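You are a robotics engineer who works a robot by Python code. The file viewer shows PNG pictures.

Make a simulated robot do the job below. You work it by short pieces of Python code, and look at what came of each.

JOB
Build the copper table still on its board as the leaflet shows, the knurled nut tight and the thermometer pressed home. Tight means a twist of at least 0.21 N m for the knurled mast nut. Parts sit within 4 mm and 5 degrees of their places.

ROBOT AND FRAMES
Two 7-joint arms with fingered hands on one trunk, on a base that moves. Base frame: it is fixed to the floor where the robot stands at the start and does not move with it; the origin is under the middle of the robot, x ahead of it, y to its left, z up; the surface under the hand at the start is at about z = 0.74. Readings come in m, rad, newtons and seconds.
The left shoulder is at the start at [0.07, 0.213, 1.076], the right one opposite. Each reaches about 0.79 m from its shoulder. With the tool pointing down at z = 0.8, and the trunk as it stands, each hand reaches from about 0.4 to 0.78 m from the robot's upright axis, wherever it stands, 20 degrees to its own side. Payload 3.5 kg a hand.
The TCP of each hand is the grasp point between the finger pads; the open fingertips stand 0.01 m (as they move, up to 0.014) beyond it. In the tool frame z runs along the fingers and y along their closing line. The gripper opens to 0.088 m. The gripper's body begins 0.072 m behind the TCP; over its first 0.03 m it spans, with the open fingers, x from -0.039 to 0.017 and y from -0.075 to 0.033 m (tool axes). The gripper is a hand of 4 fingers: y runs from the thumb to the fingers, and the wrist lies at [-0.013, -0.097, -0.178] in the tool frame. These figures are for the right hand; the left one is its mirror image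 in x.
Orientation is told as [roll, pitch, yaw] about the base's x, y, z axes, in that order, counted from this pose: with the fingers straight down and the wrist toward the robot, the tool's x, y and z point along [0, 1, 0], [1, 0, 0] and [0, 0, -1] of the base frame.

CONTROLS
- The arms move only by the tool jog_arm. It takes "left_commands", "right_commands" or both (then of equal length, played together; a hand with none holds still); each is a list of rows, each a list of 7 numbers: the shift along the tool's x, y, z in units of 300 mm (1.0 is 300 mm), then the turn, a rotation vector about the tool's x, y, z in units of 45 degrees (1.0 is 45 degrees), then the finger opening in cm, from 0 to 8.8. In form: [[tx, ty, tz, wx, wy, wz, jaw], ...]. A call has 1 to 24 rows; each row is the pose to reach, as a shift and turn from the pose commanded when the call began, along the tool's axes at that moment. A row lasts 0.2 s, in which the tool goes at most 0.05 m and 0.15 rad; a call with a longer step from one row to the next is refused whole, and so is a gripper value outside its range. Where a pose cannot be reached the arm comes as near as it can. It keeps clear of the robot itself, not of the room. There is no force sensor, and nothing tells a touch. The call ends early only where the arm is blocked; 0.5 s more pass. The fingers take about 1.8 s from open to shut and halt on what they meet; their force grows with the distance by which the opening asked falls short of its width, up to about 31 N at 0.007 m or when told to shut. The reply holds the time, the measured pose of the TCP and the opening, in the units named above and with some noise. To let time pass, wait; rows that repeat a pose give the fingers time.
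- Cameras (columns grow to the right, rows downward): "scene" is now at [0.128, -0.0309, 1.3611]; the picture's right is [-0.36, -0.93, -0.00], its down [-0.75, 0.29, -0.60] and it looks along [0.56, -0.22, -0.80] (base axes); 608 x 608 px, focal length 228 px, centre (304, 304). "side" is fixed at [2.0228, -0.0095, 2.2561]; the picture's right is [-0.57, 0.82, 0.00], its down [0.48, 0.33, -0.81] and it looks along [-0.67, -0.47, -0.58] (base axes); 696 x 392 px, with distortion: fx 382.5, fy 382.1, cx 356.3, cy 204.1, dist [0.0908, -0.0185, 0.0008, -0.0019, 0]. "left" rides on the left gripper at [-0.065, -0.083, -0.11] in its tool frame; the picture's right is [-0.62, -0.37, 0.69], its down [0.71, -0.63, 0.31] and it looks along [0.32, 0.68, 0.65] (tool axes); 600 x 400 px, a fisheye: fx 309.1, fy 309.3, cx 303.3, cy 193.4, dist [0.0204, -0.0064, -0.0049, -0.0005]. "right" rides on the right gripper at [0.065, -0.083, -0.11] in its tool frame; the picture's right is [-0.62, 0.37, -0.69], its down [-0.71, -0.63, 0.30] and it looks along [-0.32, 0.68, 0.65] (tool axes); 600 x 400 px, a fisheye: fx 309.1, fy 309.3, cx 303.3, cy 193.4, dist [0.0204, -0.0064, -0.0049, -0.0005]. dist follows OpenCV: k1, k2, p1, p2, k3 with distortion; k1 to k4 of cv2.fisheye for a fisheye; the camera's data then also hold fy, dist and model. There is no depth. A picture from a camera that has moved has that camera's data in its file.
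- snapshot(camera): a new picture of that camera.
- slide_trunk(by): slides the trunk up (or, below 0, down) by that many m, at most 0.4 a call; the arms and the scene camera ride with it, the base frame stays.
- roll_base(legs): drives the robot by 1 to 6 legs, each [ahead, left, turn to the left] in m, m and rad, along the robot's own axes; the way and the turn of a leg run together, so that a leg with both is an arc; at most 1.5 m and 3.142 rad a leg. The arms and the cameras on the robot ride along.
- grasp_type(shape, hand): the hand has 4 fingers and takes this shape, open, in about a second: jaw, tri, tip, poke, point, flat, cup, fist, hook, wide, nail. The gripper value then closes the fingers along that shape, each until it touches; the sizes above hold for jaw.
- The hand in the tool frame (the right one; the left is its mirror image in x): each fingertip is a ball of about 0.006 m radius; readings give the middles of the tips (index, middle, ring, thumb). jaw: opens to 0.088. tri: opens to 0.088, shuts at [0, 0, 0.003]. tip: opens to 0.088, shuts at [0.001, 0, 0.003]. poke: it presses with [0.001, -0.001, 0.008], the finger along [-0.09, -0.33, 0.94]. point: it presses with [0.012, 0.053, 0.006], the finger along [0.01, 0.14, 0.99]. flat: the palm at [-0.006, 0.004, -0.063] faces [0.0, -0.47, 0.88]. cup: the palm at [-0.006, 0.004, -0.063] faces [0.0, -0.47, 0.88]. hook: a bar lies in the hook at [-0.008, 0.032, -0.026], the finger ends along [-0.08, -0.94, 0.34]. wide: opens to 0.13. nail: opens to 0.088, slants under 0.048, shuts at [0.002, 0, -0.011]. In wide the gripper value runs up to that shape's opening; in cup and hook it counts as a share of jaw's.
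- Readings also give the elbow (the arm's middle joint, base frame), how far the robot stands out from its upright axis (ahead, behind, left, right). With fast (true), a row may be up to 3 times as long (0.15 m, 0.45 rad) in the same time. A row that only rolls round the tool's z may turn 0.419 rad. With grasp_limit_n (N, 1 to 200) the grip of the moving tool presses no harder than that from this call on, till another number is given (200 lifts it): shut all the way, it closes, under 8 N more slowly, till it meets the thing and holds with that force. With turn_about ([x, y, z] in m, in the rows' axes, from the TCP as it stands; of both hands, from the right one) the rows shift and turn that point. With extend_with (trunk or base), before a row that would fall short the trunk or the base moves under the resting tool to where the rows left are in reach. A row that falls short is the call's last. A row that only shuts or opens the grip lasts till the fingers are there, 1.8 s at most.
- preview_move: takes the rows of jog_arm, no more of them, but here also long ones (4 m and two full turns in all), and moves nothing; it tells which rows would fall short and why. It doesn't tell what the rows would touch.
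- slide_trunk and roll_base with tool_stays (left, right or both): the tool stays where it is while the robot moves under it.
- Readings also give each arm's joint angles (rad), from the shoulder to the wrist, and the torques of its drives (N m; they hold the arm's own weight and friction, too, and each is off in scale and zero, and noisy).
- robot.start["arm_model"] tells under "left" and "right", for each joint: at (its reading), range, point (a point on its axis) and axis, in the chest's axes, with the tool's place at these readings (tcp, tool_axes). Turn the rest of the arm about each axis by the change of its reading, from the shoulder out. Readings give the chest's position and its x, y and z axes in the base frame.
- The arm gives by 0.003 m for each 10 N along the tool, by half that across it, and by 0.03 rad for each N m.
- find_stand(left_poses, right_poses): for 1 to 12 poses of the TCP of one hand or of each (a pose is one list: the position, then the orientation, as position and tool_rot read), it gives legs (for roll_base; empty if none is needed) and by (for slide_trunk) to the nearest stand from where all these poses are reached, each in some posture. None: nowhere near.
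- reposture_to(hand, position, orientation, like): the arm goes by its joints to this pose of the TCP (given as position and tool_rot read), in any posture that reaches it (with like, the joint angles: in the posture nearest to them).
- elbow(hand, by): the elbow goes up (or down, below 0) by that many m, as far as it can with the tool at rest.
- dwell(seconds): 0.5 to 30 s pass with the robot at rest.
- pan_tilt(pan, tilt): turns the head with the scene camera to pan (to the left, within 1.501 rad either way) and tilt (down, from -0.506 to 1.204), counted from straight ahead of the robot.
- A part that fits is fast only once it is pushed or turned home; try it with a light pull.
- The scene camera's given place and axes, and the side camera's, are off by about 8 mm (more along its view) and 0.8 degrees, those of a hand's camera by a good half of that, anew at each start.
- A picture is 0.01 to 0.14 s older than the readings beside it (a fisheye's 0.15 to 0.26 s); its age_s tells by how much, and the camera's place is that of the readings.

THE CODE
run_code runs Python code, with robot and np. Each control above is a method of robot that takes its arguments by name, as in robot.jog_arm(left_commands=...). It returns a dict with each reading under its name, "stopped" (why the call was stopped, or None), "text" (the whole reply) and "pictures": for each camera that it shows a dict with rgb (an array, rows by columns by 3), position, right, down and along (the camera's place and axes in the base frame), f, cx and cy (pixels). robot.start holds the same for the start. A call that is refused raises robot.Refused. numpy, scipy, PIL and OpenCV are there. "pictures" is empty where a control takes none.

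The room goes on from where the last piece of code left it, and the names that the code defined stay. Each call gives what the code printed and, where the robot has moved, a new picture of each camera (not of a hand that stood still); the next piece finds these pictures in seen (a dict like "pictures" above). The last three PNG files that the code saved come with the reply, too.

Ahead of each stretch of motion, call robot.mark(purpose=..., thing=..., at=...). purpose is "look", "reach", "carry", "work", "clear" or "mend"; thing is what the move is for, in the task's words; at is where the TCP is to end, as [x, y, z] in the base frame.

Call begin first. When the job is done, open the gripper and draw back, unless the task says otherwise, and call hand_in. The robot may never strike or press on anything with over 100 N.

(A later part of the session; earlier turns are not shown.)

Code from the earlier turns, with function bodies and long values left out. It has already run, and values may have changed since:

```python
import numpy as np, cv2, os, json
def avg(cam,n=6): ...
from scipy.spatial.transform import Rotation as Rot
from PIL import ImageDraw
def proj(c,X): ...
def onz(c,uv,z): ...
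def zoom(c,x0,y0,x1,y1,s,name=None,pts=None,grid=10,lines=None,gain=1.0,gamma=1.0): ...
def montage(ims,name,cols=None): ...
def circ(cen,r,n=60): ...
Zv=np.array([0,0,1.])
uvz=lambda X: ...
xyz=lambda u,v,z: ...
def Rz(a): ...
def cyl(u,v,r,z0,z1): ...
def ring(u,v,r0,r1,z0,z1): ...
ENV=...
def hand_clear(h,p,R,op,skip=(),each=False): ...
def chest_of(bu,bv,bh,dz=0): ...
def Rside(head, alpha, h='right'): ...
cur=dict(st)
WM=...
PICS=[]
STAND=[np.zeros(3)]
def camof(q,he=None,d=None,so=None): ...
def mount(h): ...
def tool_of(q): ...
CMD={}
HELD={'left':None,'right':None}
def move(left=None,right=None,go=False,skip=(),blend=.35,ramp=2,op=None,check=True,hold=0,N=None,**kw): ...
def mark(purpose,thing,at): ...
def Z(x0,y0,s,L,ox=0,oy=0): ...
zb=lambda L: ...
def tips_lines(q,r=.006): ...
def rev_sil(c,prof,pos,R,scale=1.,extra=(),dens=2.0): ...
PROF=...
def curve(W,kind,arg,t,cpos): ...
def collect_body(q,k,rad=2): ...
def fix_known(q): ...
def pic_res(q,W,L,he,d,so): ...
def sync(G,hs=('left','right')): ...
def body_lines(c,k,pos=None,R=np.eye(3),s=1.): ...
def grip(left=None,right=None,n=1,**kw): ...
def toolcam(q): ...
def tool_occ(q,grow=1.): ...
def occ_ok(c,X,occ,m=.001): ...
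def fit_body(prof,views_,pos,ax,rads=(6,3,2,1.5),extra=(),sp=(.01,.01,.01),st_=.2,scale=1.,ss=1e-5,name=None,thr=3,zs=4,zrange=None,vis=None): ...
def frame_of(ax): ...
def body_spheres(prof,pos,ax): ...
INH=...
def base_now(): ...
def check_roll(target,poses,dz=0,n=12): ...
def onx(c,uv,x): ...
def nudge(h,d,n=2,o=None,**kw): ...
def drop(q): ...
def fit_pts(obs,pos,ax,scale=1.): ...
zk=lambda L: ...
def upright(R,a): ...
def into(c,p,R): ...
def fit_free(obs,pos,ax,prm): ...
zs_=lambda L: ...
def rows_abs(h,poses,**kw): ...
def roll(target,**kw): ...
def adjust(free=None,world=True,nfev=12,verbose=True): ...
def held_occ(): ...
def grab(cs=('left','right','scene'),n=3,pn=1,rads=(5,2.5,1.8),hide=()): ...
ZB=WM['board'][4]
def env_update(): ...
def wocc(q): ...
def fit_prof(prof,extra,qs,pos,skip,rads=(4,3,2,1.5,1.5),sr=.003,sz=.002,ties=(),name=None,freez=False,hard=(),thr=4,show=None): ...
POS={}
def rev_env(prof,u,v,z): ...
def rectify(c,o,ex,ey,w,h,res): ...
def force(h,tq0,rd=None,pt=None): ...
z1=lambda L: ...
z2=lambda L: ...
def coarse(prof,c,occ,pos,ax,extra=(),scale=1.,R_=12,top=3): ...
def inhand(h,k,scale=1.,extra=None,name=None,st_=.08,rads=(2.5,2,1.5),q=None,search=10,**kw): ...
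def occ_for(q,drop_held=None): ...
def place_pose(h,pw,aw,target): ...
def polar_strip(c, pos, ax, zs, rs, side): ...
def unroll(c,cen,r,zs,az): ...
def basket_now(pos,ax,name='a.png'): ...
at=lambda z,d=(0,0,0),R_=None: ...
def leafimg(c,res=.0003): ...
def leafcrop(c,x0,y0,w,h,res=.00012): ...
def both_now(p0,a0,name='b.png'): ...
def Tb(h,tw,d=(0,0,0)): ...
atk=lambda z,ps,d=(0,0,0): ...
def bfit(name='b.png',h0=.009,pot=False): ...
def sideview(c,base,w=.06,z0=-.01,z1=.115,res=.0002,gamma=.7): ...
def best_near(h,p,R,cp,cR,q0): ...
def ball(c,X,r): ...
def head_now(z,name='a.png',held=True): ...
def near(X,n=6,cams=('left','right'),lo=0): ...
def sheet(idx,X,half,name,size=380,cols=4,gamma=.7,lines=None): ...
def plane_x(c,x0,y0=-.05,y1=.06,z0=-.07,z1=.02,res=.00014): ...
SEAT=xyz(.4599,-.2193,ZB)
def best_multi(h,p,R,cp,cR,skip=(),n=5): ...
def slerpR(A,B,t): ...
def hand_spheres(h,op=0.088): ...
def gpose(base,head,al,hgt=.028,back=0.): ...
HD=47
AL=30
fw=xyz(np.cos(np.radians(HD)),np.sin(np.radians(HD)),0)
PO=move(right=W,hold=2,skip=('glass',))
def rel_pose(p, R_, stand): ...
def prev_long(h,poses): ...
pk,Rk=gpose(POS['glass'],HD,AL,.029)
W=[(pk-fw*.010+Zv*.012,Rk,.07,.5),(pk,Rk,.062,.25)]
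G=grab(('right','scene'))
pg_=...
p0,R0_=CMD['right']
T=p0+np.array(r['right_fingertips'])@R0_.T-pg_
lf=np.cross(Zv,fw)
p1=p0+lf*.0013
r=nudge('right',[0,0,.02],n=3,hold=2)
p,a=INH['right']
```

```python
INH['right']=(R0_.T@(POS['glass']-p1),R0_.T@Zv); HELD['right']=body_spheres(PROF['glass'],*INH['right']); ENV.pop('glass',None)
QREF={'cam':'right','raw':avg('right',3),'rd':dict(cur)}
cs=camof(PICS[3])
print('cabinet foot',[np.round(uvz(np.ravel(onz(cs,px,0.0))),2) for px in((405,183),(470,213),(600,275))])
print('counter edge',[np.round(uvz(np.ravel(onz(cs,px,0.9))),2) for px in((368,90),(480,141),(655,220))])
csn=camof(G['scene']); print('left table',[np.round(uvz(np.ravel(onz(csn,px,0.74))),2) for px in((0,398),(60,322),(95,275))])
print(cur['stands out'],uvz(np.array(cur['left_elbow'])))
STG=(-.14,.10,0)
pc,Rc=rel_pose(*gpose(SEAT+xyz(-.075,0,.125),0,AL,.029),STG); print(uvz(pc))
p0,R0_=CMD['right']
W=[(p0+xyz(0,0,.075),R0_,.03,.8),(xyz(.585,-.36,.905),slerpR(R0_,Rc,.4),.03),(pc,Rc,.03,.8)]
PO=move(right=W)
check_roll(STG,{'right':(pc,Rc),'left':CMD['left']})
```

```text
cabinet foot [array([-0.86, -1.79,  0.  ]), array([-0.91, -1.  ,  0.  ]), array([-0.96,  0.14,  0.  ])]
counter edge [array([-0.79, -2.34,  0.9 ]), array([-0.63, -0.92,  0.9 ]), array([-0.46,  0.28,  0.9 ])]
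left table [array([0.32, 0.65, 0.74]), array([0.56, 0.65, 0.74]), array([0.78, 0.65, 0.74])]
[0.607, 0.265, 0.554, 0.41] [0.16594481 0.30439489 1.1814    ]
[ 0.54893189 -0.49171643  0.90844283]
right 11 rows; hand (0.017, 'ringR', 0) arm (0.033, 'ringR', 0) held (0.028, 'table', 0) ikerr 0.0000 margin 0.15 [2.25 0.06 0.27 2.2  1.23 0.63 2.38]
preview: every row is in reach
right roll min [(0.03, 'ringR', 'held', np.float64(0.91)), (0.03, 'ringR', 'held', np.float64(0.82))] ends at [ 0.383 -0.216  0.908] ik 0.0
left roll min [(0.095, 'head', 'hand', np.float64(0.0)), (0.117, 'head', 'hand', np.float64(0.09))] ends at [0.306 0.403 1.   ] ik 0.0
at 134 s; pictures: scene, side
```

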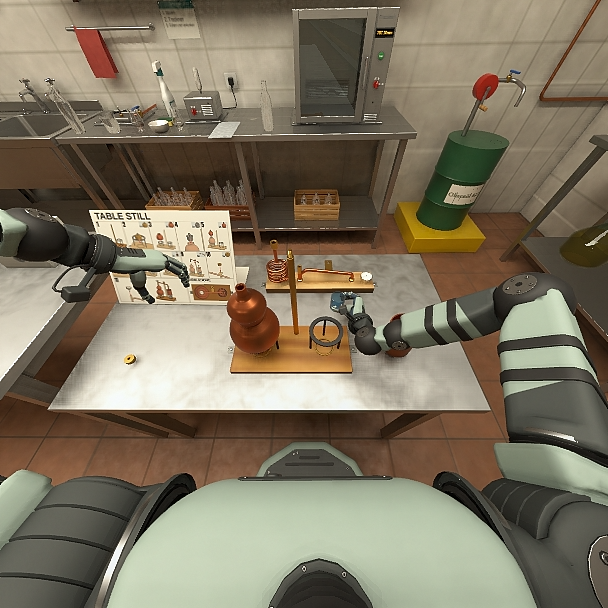

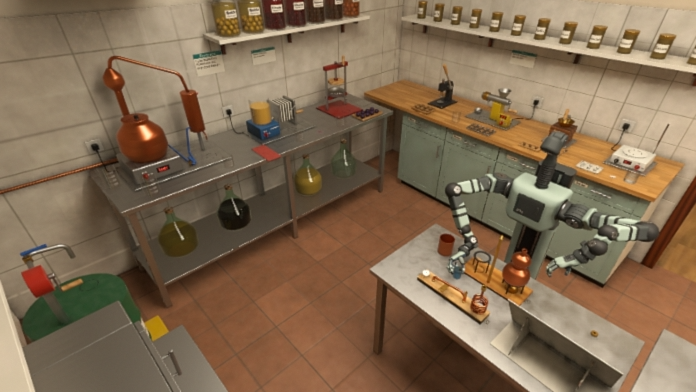

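```python
r=move(right=W,go=True); print(r['right_joint angles'],r['right_fingertips'],uvz(np.array(r['right_elbow'])))
check_roll(STG,{'right':CMD['right'],'left':CMD['left']})
P=[rel_pose(*gpose(SEAT+xyz(du,0,dz),0,AL,.029),STG) for du,dz in((-.075,.012),(0,.008),(0,0),(-.06,0),(-.07,.15))]
txt=prev_long('right',P); print(txt)
if 'every row' in txt and abs(r['right_gripper_width']-.037)<.003:
    r=roll(STG)
```

```text
right 11 rows; hand (0.017, 'ringR', 0) arm (0.033, 'ringR', 0) held (0.028, 'table', 0) ikerr 0.0000 margin 0.15 [2.25 0.06 0.27 2.2  1.23 0.63 2.38]
right at [ 0.5489 -0.4917  0.9084] read-cmd mm [ 0.1 -1.4 -1.1] mrad [ 1. -3.  2.] w 0.0372 t 137.4
NOTE ["right joints allow a turn about the tool's z of: [2.618, -0.524]"]
[2.258, 0.017, 0.237, 2.211, 1.199, 0.625, 2.405] [[0.0072, 0.0241, 0.0037], [-0.0072, 0.0246, 0.0033], [-0.0211, -0.004, -0.0554], [0.0014, -0.0267, 0.0018]] [ 0.33652175 -0.38554835  1.2397    ]
right roll min [(0.03, 'ringR', 'held', np.float64(0.91)), (0.03, 'ringR', 'held', np.float64(0.82))] ends at [ 0.383 -0.216  0.908] ik 0.0
left roll min [(0.095, 'head', 'hand', np.float64(0.0)), (0.117, 'head', 'hand', np.float64(0.09))] ends at [0.306 0.403 1.   ] ik 0.0
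every row is in reach
base [-0.1431  0.1084  1.0759] -0.06 [-0.1203, 0.1316, -0.204] t 139.4 {'left': [0.305, 0.406, 1.001], 'right': [0.38, -0.214, 0.91]}
[]
at 139 s; pictures: scene, right, left, side
```

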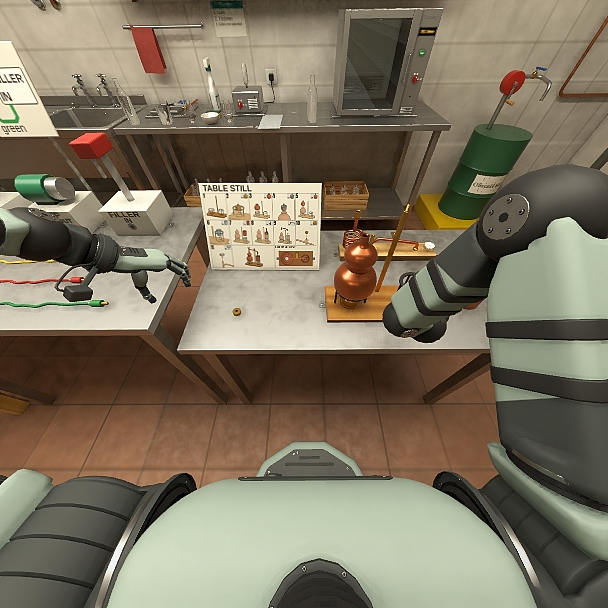

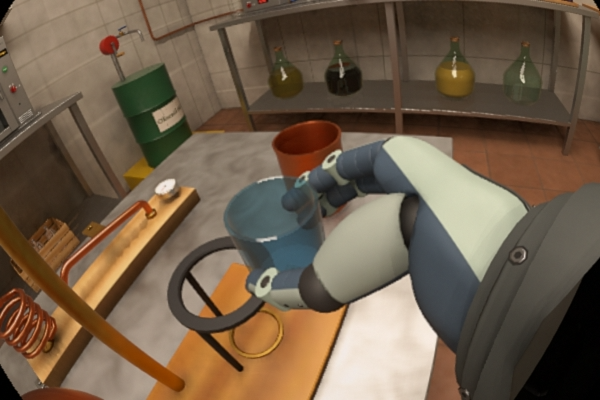

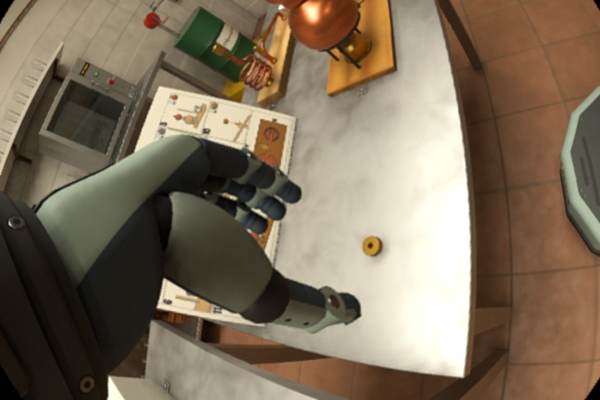

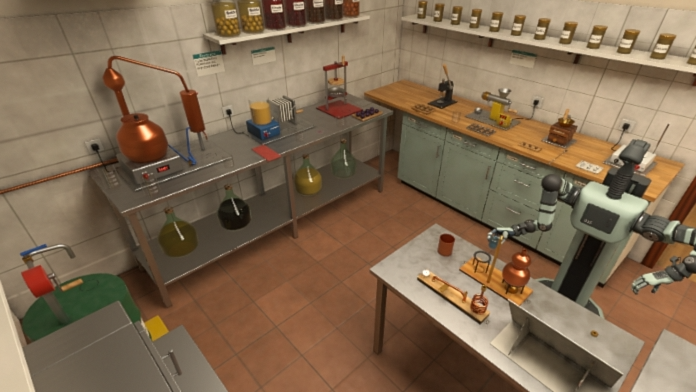

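```python
G=grab(('right','left','scene'),pn=6,rads=(9,5,2.5,1.8))
for h in('right','left'): print(h,uvz(tool_of(G[h])[0]),uvz(CMD[h][0]))
print(STAND[-1])
c=camof(G['right'])
Ls=[proj(c,SEAT+circ([0,0,z],r_)) for r_,z in((.024,0),(.024,.004),(.028,.004),(.028,0),(.0336,.0952),(.0447,.0952))]
zoom(c,150,220,330,380,6,'a.png',lines=Ls,grid=0)
im=rectify(c,SEAT+xyz(.04,.04,.003),xyz(0,-1,0),xyz(-1,0,0),.08,.08,.0001); d=ImageDraw.Draw(im,'RGBA')
for r_ in(200,240,280): d.ellipse([400-r_,400-r_,400+r_,400+r_],outline=(0,255,255,120))
im.save('b.png')
```

```text
[(165, 0.1), (60, 0.08), (92, 0.09)]
{'right': [-2.1, -3.9, 4.3, -1.5, -1.9, 0.9], 'left': [-0.9, -6.7, 3.9, 1.0, 1.3, -1.3], 'scene': [0.4, 0.4, -0.3, -0.3, -0.0, 0.4]}
right [ 0.38463435 -0.21993746  0.90948502] [ 0.38007878 -0.21391897  0.9103    ]
left [0.30669978 0.39609406 1.00037477] [0.30504822 0.40566059 1.0012    ]
[0. 0. 0.]
at 139 s; pictures: a.png, b.png
```

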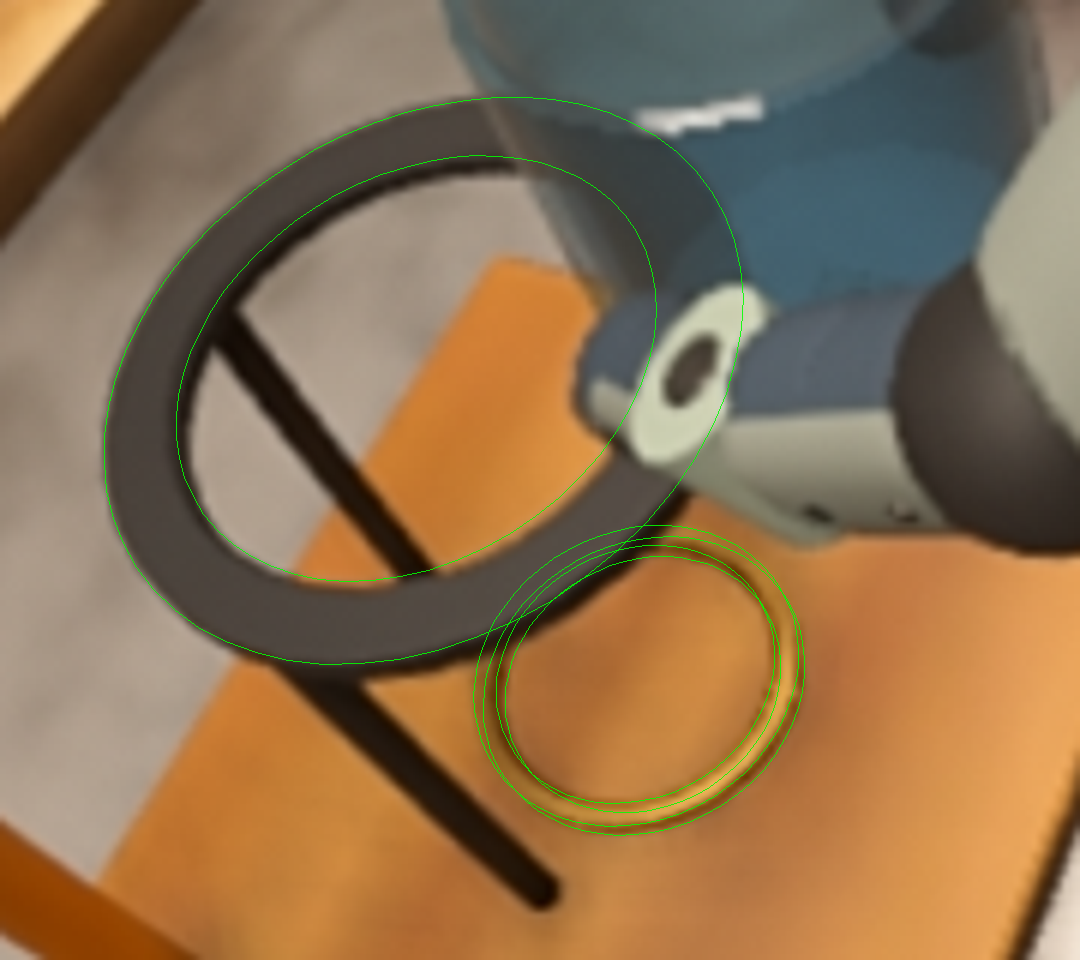

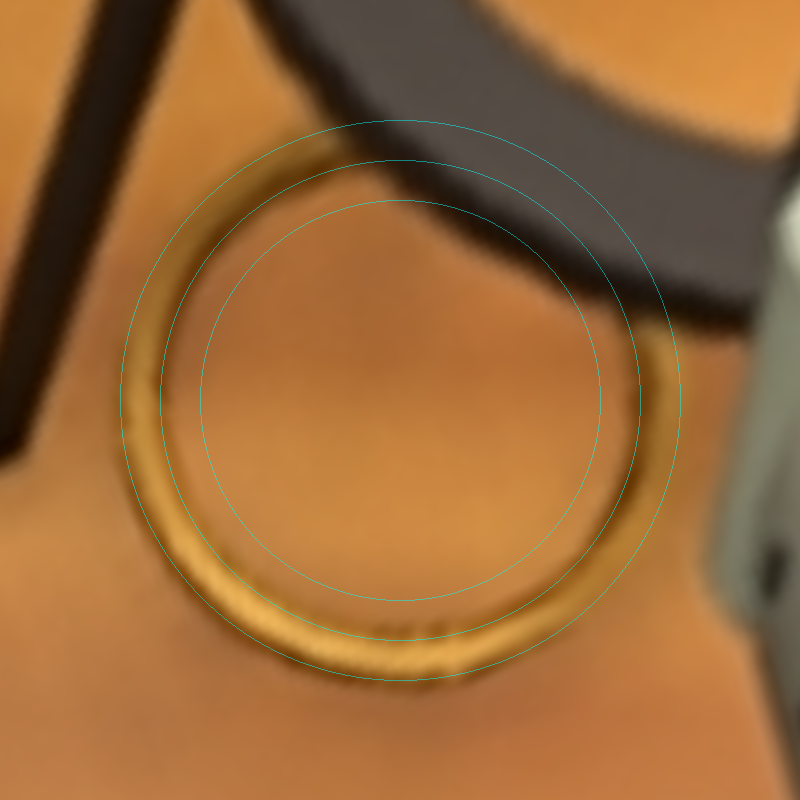

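```python
gi,ai=INH['right']; RI=Rside(0,AL); RI=upright(RI,ai)
TG=lambda du=0,dv=0,dz=0:(SEAT+xyz(du,dv,dz)-RI@gi,RI)
W=[(*TG(-.085,0,.075),.03,.7),(*TG(-.085,0,.018),.03,.6),(*TG(-.045,0,.011),.03,.35)]
PO=move(right=W,hold=2)
r=move(right=W,hold=2,go=True,check=False); print(r['right_joint angles'],r['right_fingertips'])
G=grab(('right','left','scene'),pn=3,rads=(9,5,2.5,1.8)); sync(G)
c=toolcam(G['right']); Ls=[proj(c,gi+circ([0,0,z],r_)@frame_of(ai).T) for r_,z in PROF['glass']]
montage([zoom(toolcam(q),200,150,360,330,4.7,lines=Ls,grid=0) for q in(QREF,G['right'])],'a.png',2)
```

```text
right 11 rows; hand (0.026, 'board', 8) arm (0.102, 'table', 8) held (0.011, 'board', 8) ikerr 0.0000 margin 0.20 [ 1.84 -0.01  0.16  1.82  1.14  0.71  2.38]
preview: every row is in reach
right at [ 0.4133 -0.2192  0.7944] read-cmd mm [ 1.9 -2.2 -0.6] mrad [ 4. -1. -0.] w 0.0372 t 141.7
NOTE ["right joints allow a turn about the tool's z of: [2.793, -0.873]"]
[1.854, -0.058, 0.12, 1.843, 1.119, 0.686, 2.429] [[0.0072, 0.0241, 0.0037], [-0.0072, 0.0246, 0.0033], [-0.0211, -0.004, -0.0554], [0.0004, -0.0265, 0.0024]]
[(167, 0.25), (69, 0.09), (99, 0.12)]
{'right': [-1.5, 0.8, -0.5, -2.0, -1.7, -0.8], 'left': [1.2, -0.9, -0.1, 1.5, 0.8, -0.6], 'scene': [0.5, 0.3, -0.2, -0.3, -0.0, 0.4]}
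sync left [-2.3 -2.  -1.7] [1. 1. 0.]
sync right [ 2.5 -0.  -0.8] [ 7. -1.  3.]
at 142 s; pictures: scene, right, side, a.png
```

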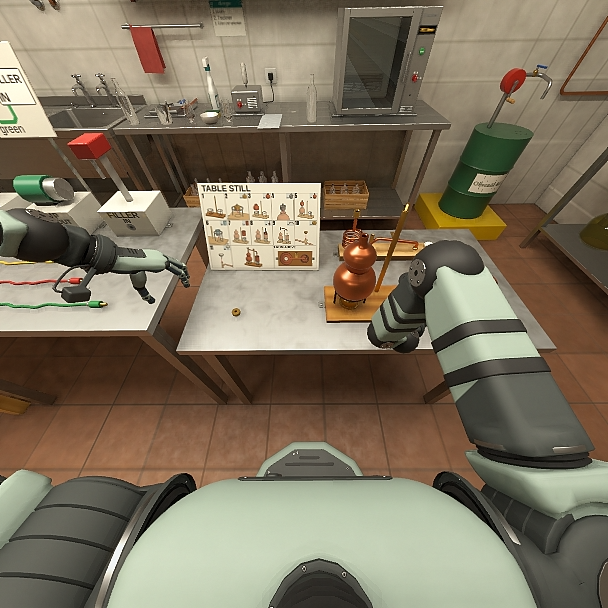

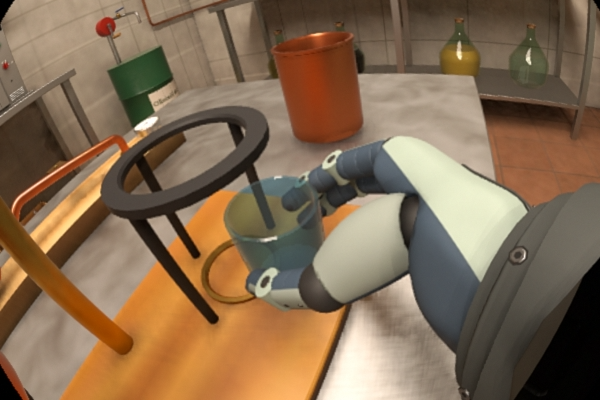

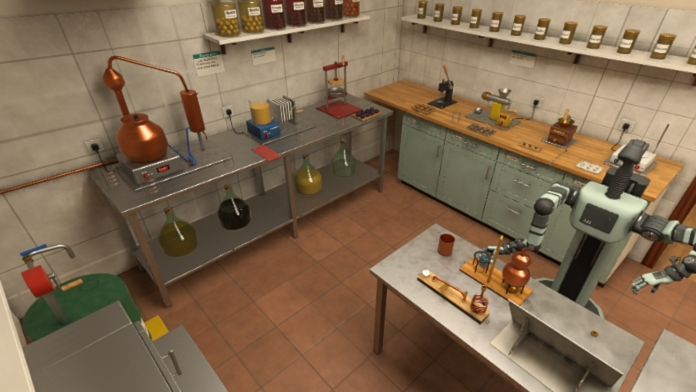

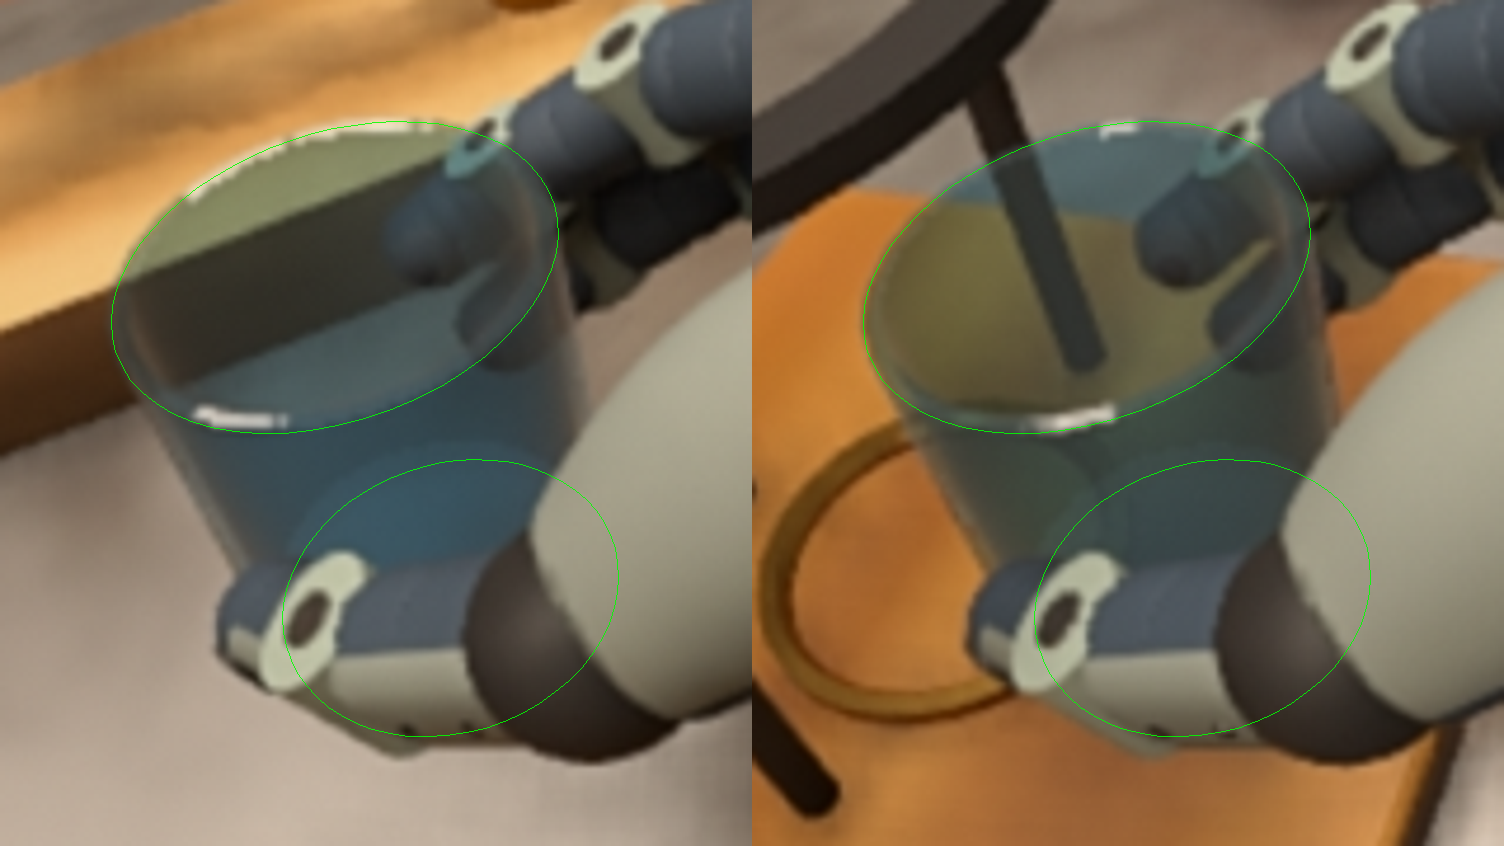

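```python
def ringR_lines(c):
    Ls=[proj(c,SEAT+circ([0,0,z],r_)) for r_,z in((.0235,.002),(.028,.002),(.0336,.0952),(.0447,.0952),(.0447,.0912))]
    for x,y in((0,.04),(0,-.04),(.04,0)):
        b=SEAT+xyz(x,y,0); d=b-c['position']; d[2]=0; n=np.cross(Zv,d/np.linalg.norm(d))*.003
        Ls+=[proj(c,b+s*n+np.outer(np.linspace(0,.09,10),Zv)) for s in(-1,1)]
    return Ls
c=camof(G['right']); zoom(c,90,90,330,340,5,'a.png',lines=ringR_lines(c),grid=0)
p0,R0_=CMD['right']; print(uvz(p0+R0_@gi-SEAT),uvz(R0_@ai))
W=[(*TG(0,0,.009),.03,.22),(*TG(0,0,.003),.03,.1)]
PO=move(right=W,hold=2,blend=.2)
print([round(float(hand_clear('right',p,R_,.038)[0]),4) for p,R_,o in PO['right']]); print([np.round(uvz(p+R_@gi-SEAT)*1000,1).tolist() for p,R_,o in PO['right']])
```

```text
[-0.04250427  0.00017392  0.01017122] [-9.59924650e-04 -6.90851411e-03  9.99975675e-01]
right 10 rows; hand (0.005, 'ringR', 6) arm (0.072, 'pot', 9) held (0.003, 'board', 7) ikerr 0.0000 margin 0.35 [1.81 0.03 0.19 1.62 1.03 0.66 2.16]
preview: every row is in reach
[0.0248, 0.0246, 0.0172, 0.0098, 0.0048, 0.003, 0.003, 0.003, 0.003, 0.003]
[[-40.5, 0.2, 10.1], [-34.6, 0.1, 10.0], [-25.0, 0.1, 9.7], [-14.7, 0.1, 9.4], [-4.3, 0.0, 9.1], [-0.0, 0.0, 6.6], [0.0, -0.0, 3.9], [0.0, -0.0, 3.0], [0.0, -0.0, 3.0], [0.0, -0.0, 3.0]]
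at 142 s; pictures: scene, side, a.png
```

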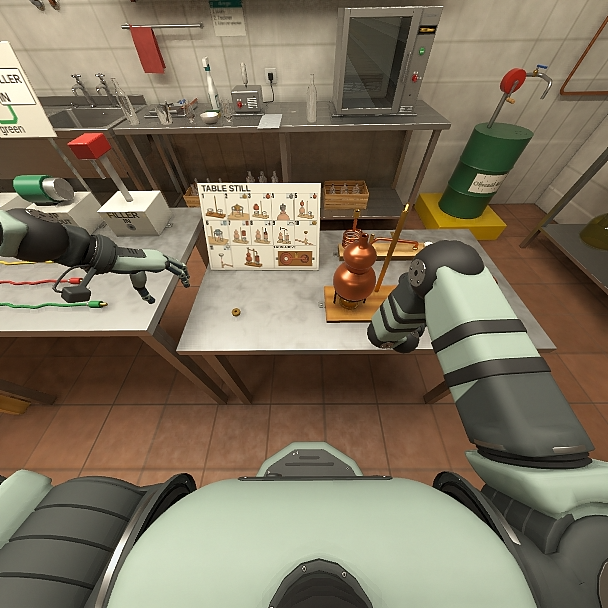

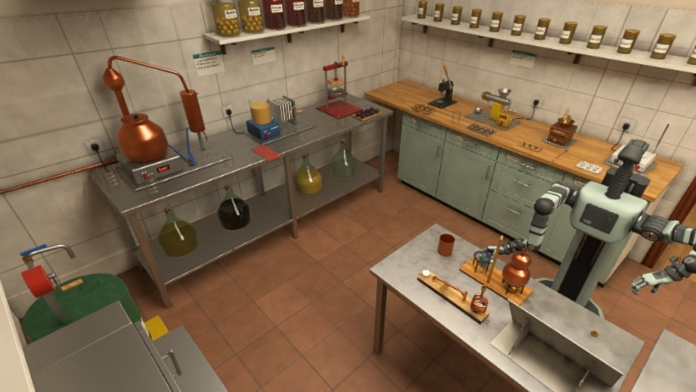

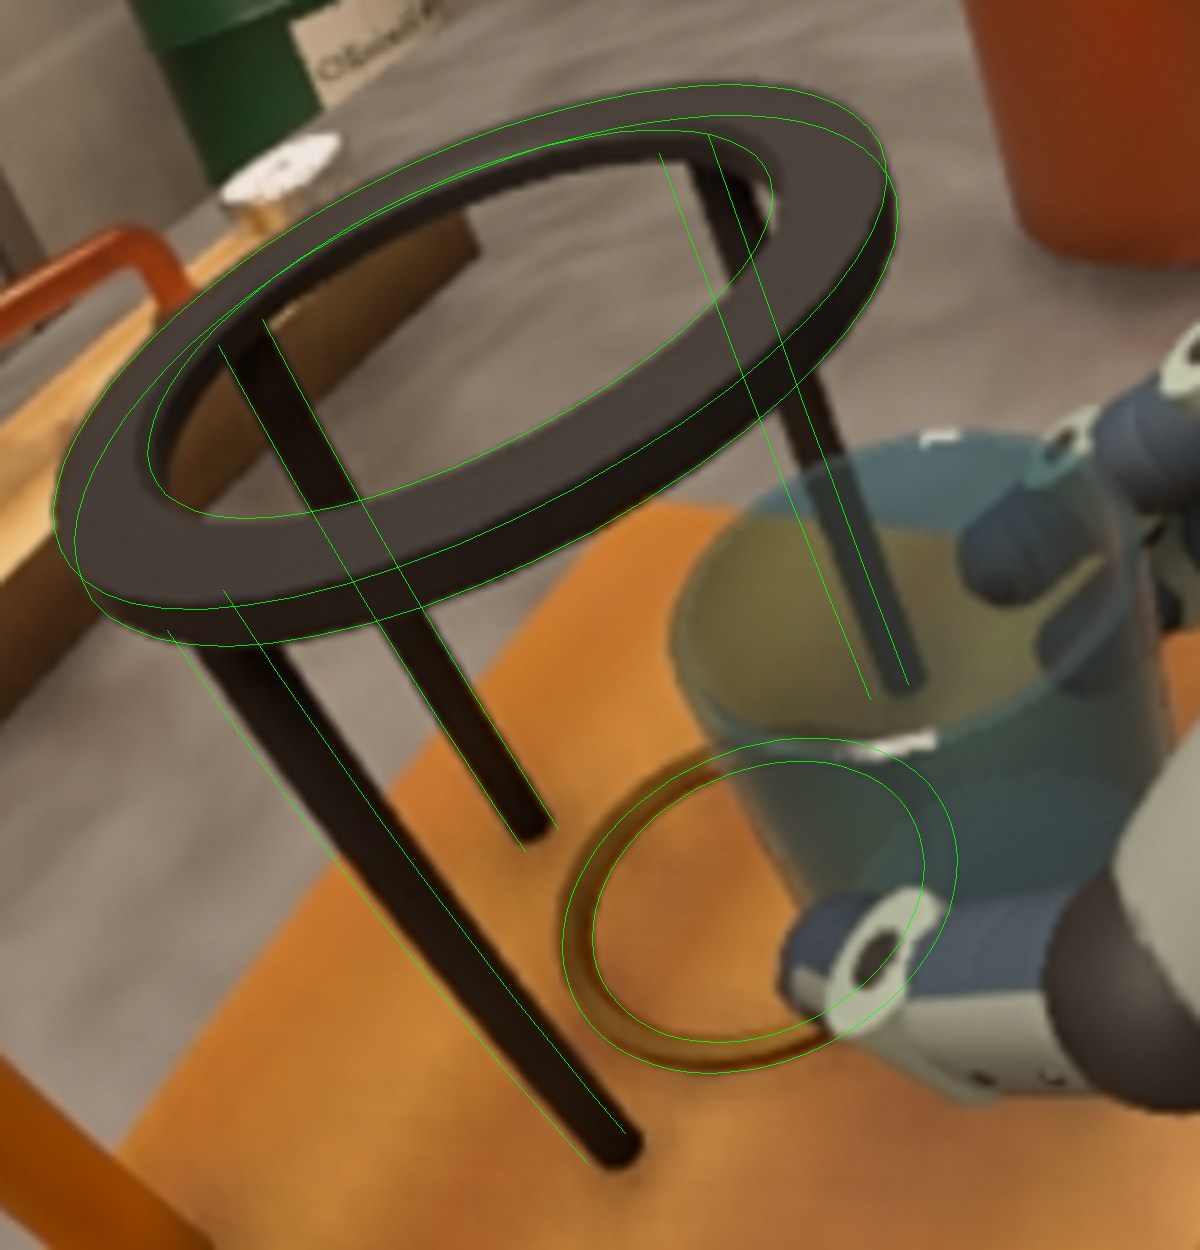

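```python
c=camof(G['right'])
feet=[np.ravel(onz(c,(90+x/5-.5,90+y/5-.5),ZB+.001)) for x,y in((614,1142),(905,678),(530,822))]
print([np.round(uvz(f-SEAT),4) for f in feet])
ct=toolcam(G['right'])
montage([plane_x(ct,.013,y0=-.045,y1=.05,z0=-.045,z1=.02,res=.000125),plane_x(ct,.007,y0=-.045,y1=.05,z0=-.045,z1=.02,res=.000125)],'a.png',2)
```

```text
[array([-0.001 ,  0.0391,  0.001 ]), array([-0.0017, -0.0424,  0.001 ]), array([ 0.0435, -0.002 ,  0.001 ])]
at 142 s; pictures: a.png
```

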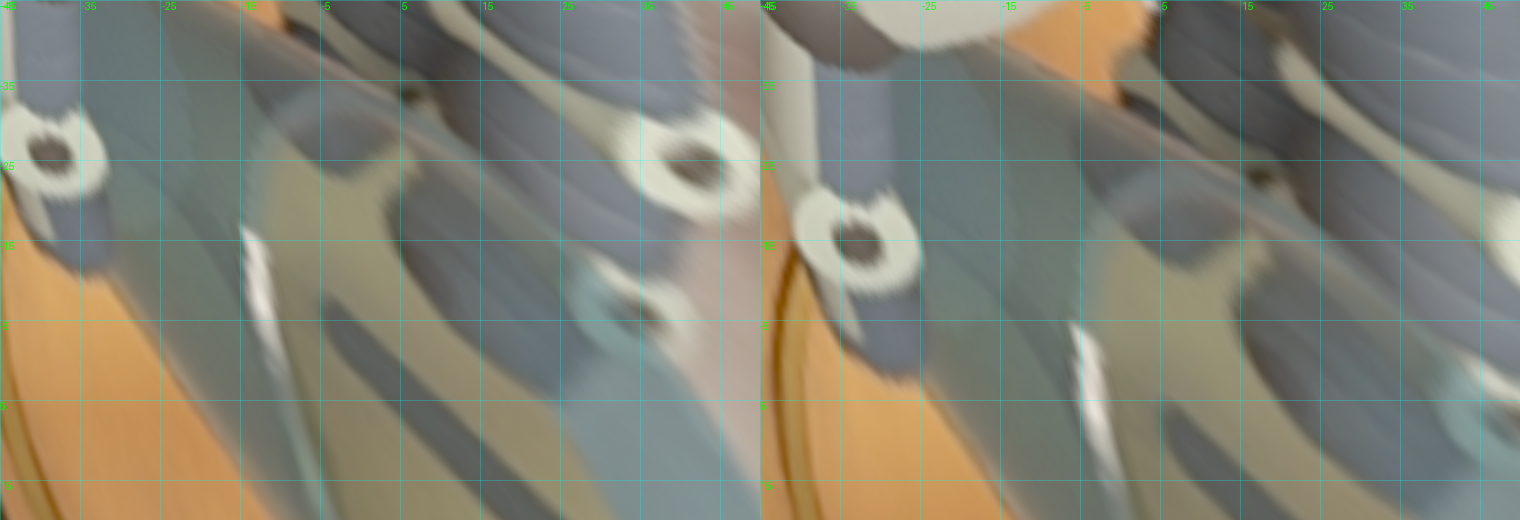

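```python
b=WM['ringR']; ENV['ringR']=[ring(b[0],b[1],b[3],b[4],b[2]-b[5],b[2])]+[cyl(b[0]+x,b[1]+y,.003,ZB,b[2]-b[5]) for x,y in[(-.002,.0395),(-.002,-.04),(.04,0)]]
RI2=Rside(-4,22)
TG2=lambda du=0,dv=0,dz=0:(SEAT+xyz(du,dv,dz)-RI2@gi,RI2)
print(uvz(RI2@ai),uvz(TG2(-.001,0,.003)[0]-SEAT))
W=[(*TG2(-.012,0,.011),.03,.3),(*TG2(-.001,0,.0105),.03,.12),(*TG2(-.001,0,.005),.03,.08)]
PO=move(right=W,hold=2,blend=.2)
print([np.round(uvz(p+R_@gi-SEAT)*1000,1).tolist() for p,R_,o in PO['right']])
r=move(right=W,hold=2,blend=.2,go=True,check=False); print(r['right_joint angles'],r['right_fingertips'])
G=grab(('right',),pn=2); sync(G)
p0,R0_=CMD['right']; print(uvz(p0+R0_@gi-SEAT),uvz(R0_@ai))
c=camof(G['right']); Ls=ringR_lines(c)+[proj(c,p0+(gi+circ([0,0,z],r_)@frame_of(ai).T)@R0_.T) for r_,z in PROF['glass']]
montage([zoom(c,170,110,370,340,3.8,lines=L,grid=0,gamma=.8) for L in(Ls,None)],'a.png',2)
```

```text
[-0.13921456  0.00671671  0.99023946] [-0.00675358  0.00045368  0.03252109]
right 10 rows; hand (0.007, 'ringR', 6) arm (0.067, 'table', 7) held (0.002, 'board', 7) ikerr 0.0000 margin 0.24 [ 1.71 -0.04  0.18  1.56  1.21  0.67  2.43]
preview: every row is in reach
[[-39.5, 0.2, 10.2], [-30.5, 0.1, 10.4], [-15.8, 0.0, 10.9], [-7.7, 0.0, 10.8], [-2.1, -0.0, 10.5], [-1.0, -0.0, 7.8], [-1.0, -0.0, 5.7], [-1.0, -0.0, 5.0], [-1.0, -0.0, 5.0], [-1.0, -0.0, 5.0]]
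right at [ 0.4531 -0.2188  0.7879] read-cmd mm [-0.7 -1.6 -1.1] mrad [-8. -2.  1.] w 0.0367 t 143.8
NOTE ["right joints allow a turn about the tool's z of: [2.793, -1.047]"]
[1.716, -0.089, 0.122, 1.574, 1.192, 0.632, 2.487] [[0.0072, 0.0241, 0.0037], [-0.0072, 0.0246, 0.0033], [-0.0211, -0.004, -0.0554], [0.0011, -0.0262, 0.0035]]
[(146, 0.29)]
{'right': [-1.7, 1.2, -0.5, -1.5, -2.2, 0.5]}
sync right [ 0.8 -0.  -0.7] [-4. -3.  2.]
[-0.00016079 -0.00013223  0.00428704] [-0.14204725  0.0099854   0.98980951]
at 144 s; pictures: scene, right, side, a.png
```

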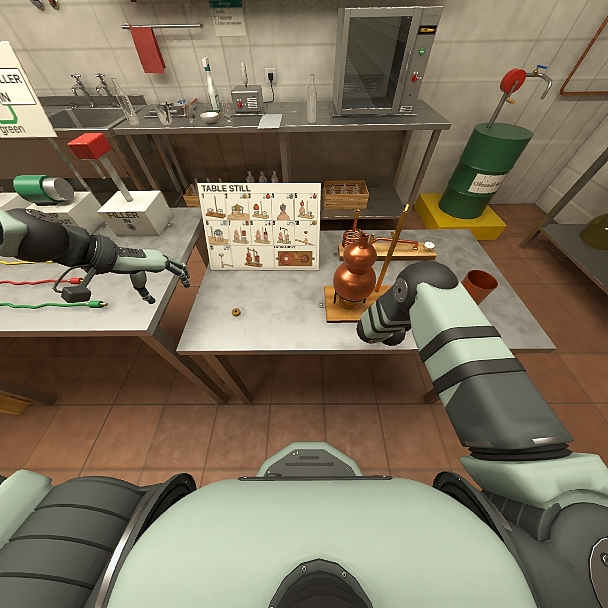

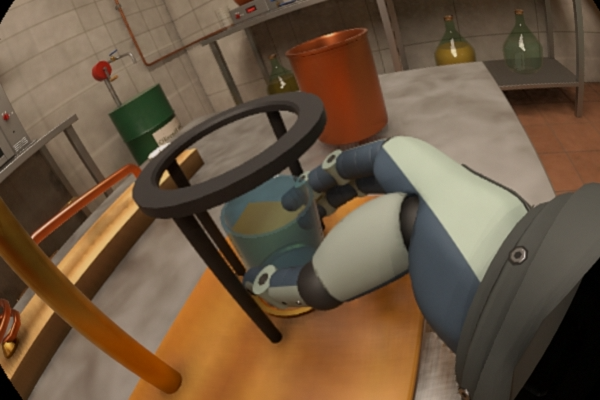

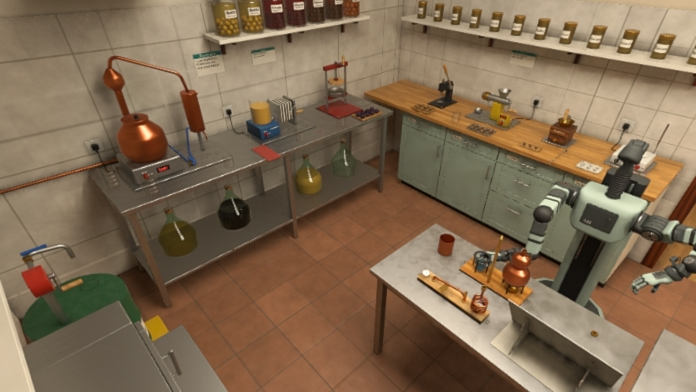

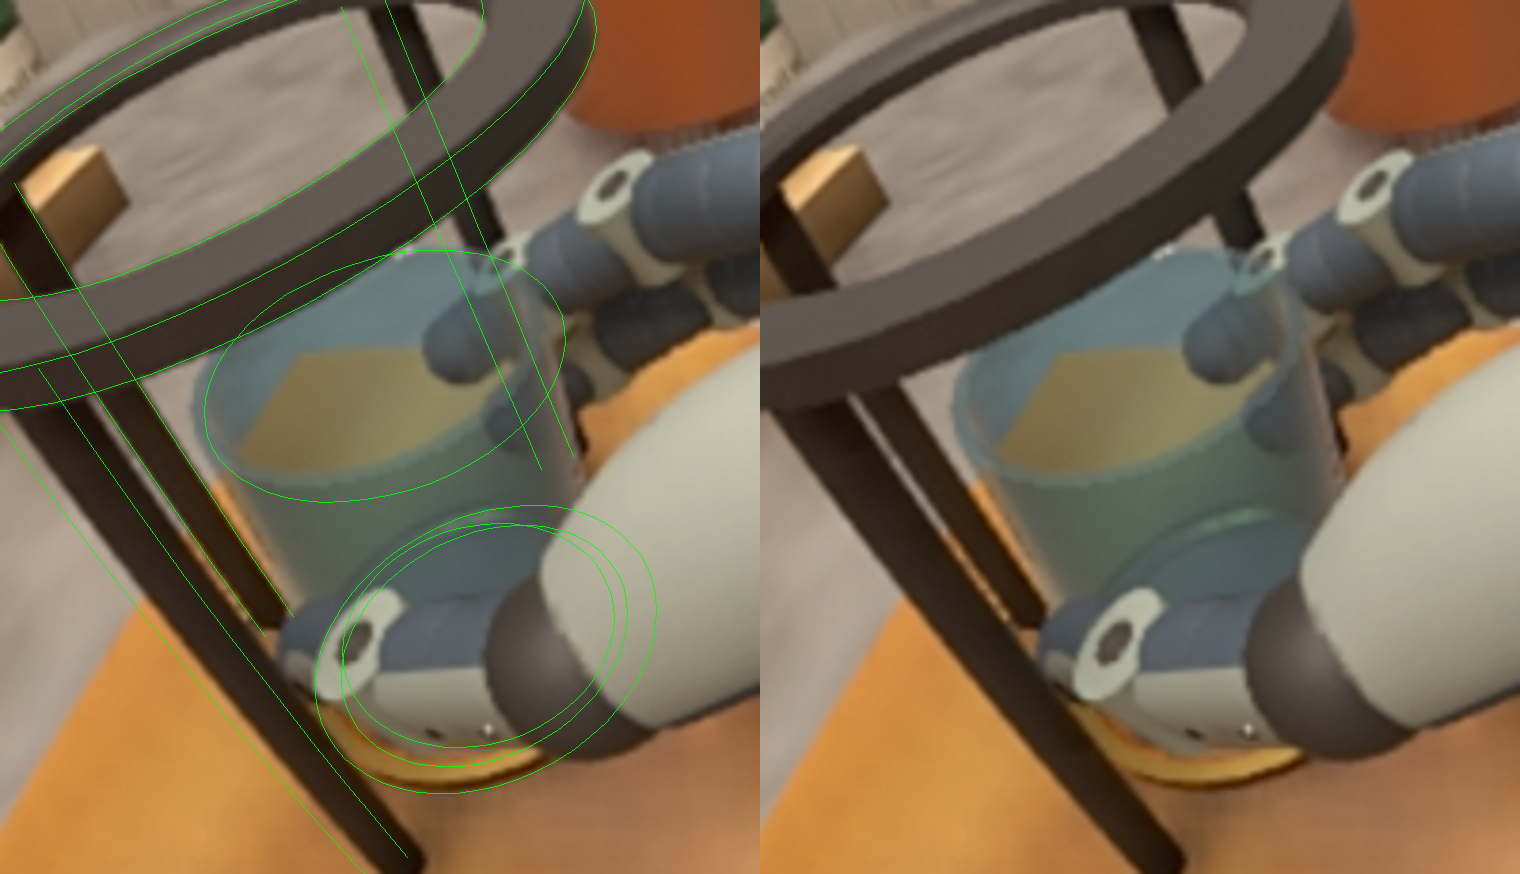

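```python
p0,R0_=CMD['right']; p1=p0+xyz(.0008,0,-.0025); bk=-xyz(np.cos(np.radians(-4)),np.sin(np.radians(-4)),0)
r=rows_abs('right',[(p0+xyz(.0008,0,-.001),R0_,.03),(p1,R0_,.03),(p1,R0_,.048),(p1,R0_,.048),(p1,R0_,.048)]); print(r['right_fingertips'])
HELD['right']=None
G=grab(('right',),pn=2); sync(G); c=camof(G['right'])
Ls=[proj(c,SEAT+circ([0,0,z],r_)) for r_,z in PROF['glass']]
montage([zoom(c,170,110,370,340,3.8,lines=L,grid=0,gamma=.8) for L in(Ls,None)],'a.png',2)
```

```text
right at [ 0.4547 -0.2189  0.7846] read-cmd [-1.9 -1.5 -1.3] [-2.  2. -2.] w 0.0465 tq [16.41, -1.04, 0.46, -1.81, 0.92, 0.69, 0.04] t 146.1
[[0.0073, 0.028, 0.003], [-0.0066, 0.0289, 0.0029], [-0.0211, -0.004, -0.0554], [0.0023, -0.0299, 0.0018]]
[(186, 0.31)]
{'right': [-0.5, 1.1, -0.6, -1.4, -2.0, 0.7]}
sync right [-0.9 -0.1 -0.6] [ 0.  1. -0.]
at 146 s; pictures: scene, right, side, a.png
```

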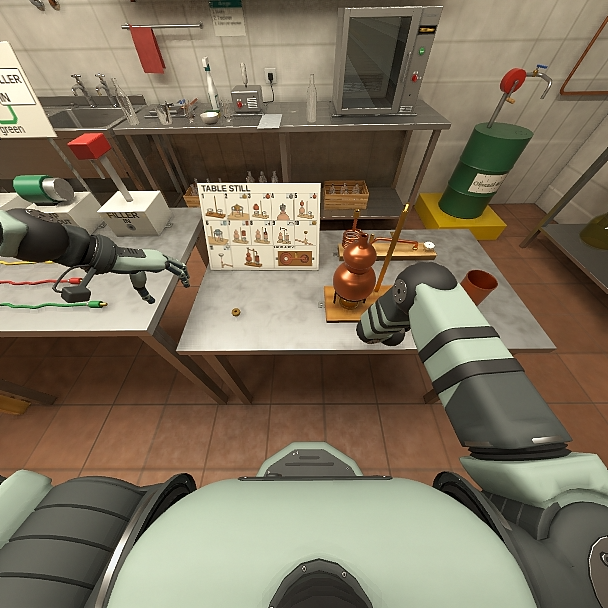

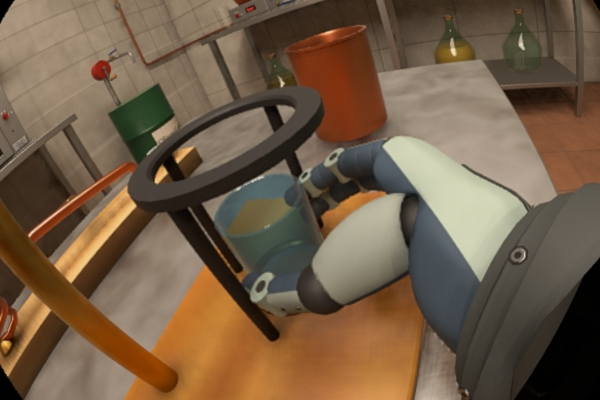

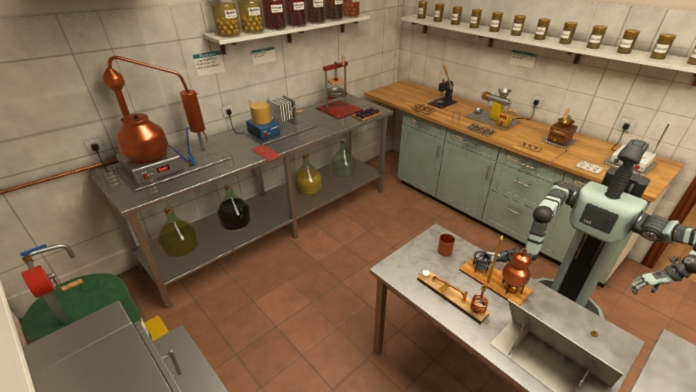

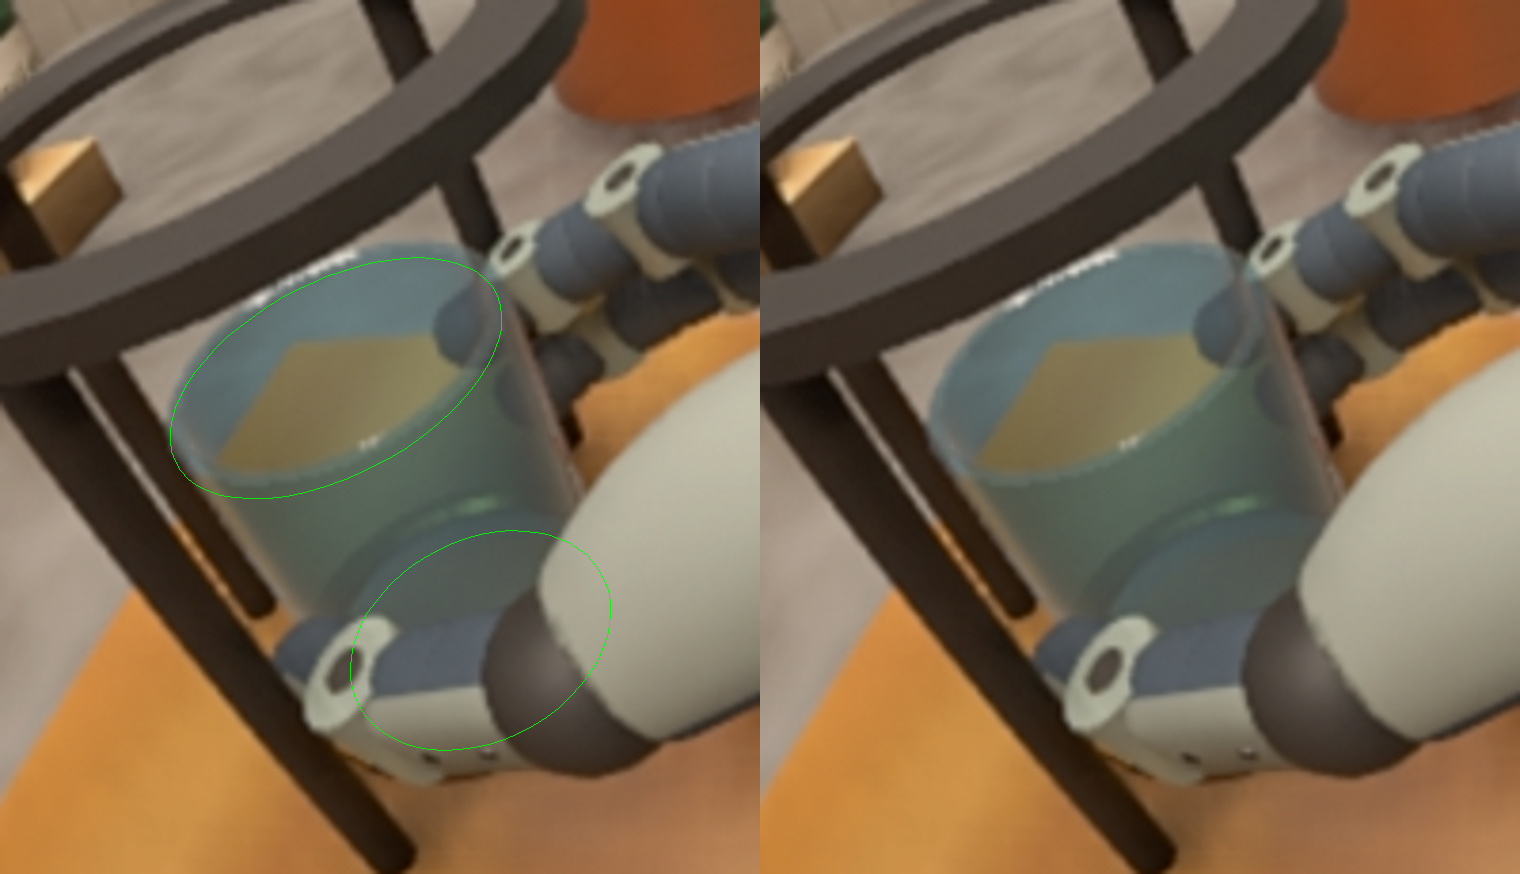

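```python
p0,R0_=CMD['right']
pe=p0+bk*.07+Zv*.025
mark('clear','glass',pe)
W=[(p0+bk*.012,R0_,.048,.2),(p0+bk*.04+Zv*.002,R0_,.052,.4),(pe,Rside(-2,28),.06,.6)]
r=move(right=W,hold=2,blend=.3,go=True)
G=grab(('right','scene','left'),pn=2); sync(G); c=camof(G['right'])
V=[(camof(G['right']),occ_for(G['right']))]
pg_,ag,s_=fit_body(PROF['glass'],V,SEAT,Zv,sp=(.003,.003,.003),st_=.05,rads=(3,2,1.5),name='b.png'); print(uvz(pg_-SEAT),uvz(ag))
Ls=[proj(c,SEAT+circ([0,0,z],r_)) for r_,z in PROF['glass']+[(.028,.002)]]; m=np.vstack(Ls).mean(0)
montage([zoom(c,m[0]-70,m[1]-80,m[0]+70,m[1]+80,5.4,lines=L,grid=0,gamma=.8) for L in(Ls,None)],'a.png',2)
```

```text
right 9 rows; hand (0.0, 'ringR', 0) arm (0.062, 'table', 0) held (9.0,) ikerr 0.0000 margin 0.11 [ 1.85 -0.04  0.21  1.95  1.33  0.7   2.63]
right at [ 0.384  -0.2141  0.809 ] read-cmd mm [-2.  -1.6  0.7] mrad [-2.  1. -1.] w 0.0585 t 148.0
NOTE ["right joints allow a turn about the tool's z of: [2.793, -0.524]"]
[(188, 0.2), (110, 0.09), (68, 0.1)]
{'right': [-1.5, 0.2, -1.0, -3.8, -3.2, 0.4], 'scene': [0.6, 0.4, -0.2, -0.2, -0.1, 0.4], 'left': [1.1, -1.2, -0.0, 1.5, 0.6, -0.5]}
sync left [ 0.3 -0.3  0.1] [ 0. -0. -0.]
sync right [-0.4 -0.   0.9] [6. 2. 2.]
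  fit n [121] med 0.25 px sd mm [0.3 0.3 0.2] deg [0.5 0.5] scale 1.000
[-0.00284287  0.00171683  0.00356681] [ 0.01876218 -0.02273134  0.99956554]
at 148 s; pictures: scene, right, side, b.png, a.png
```

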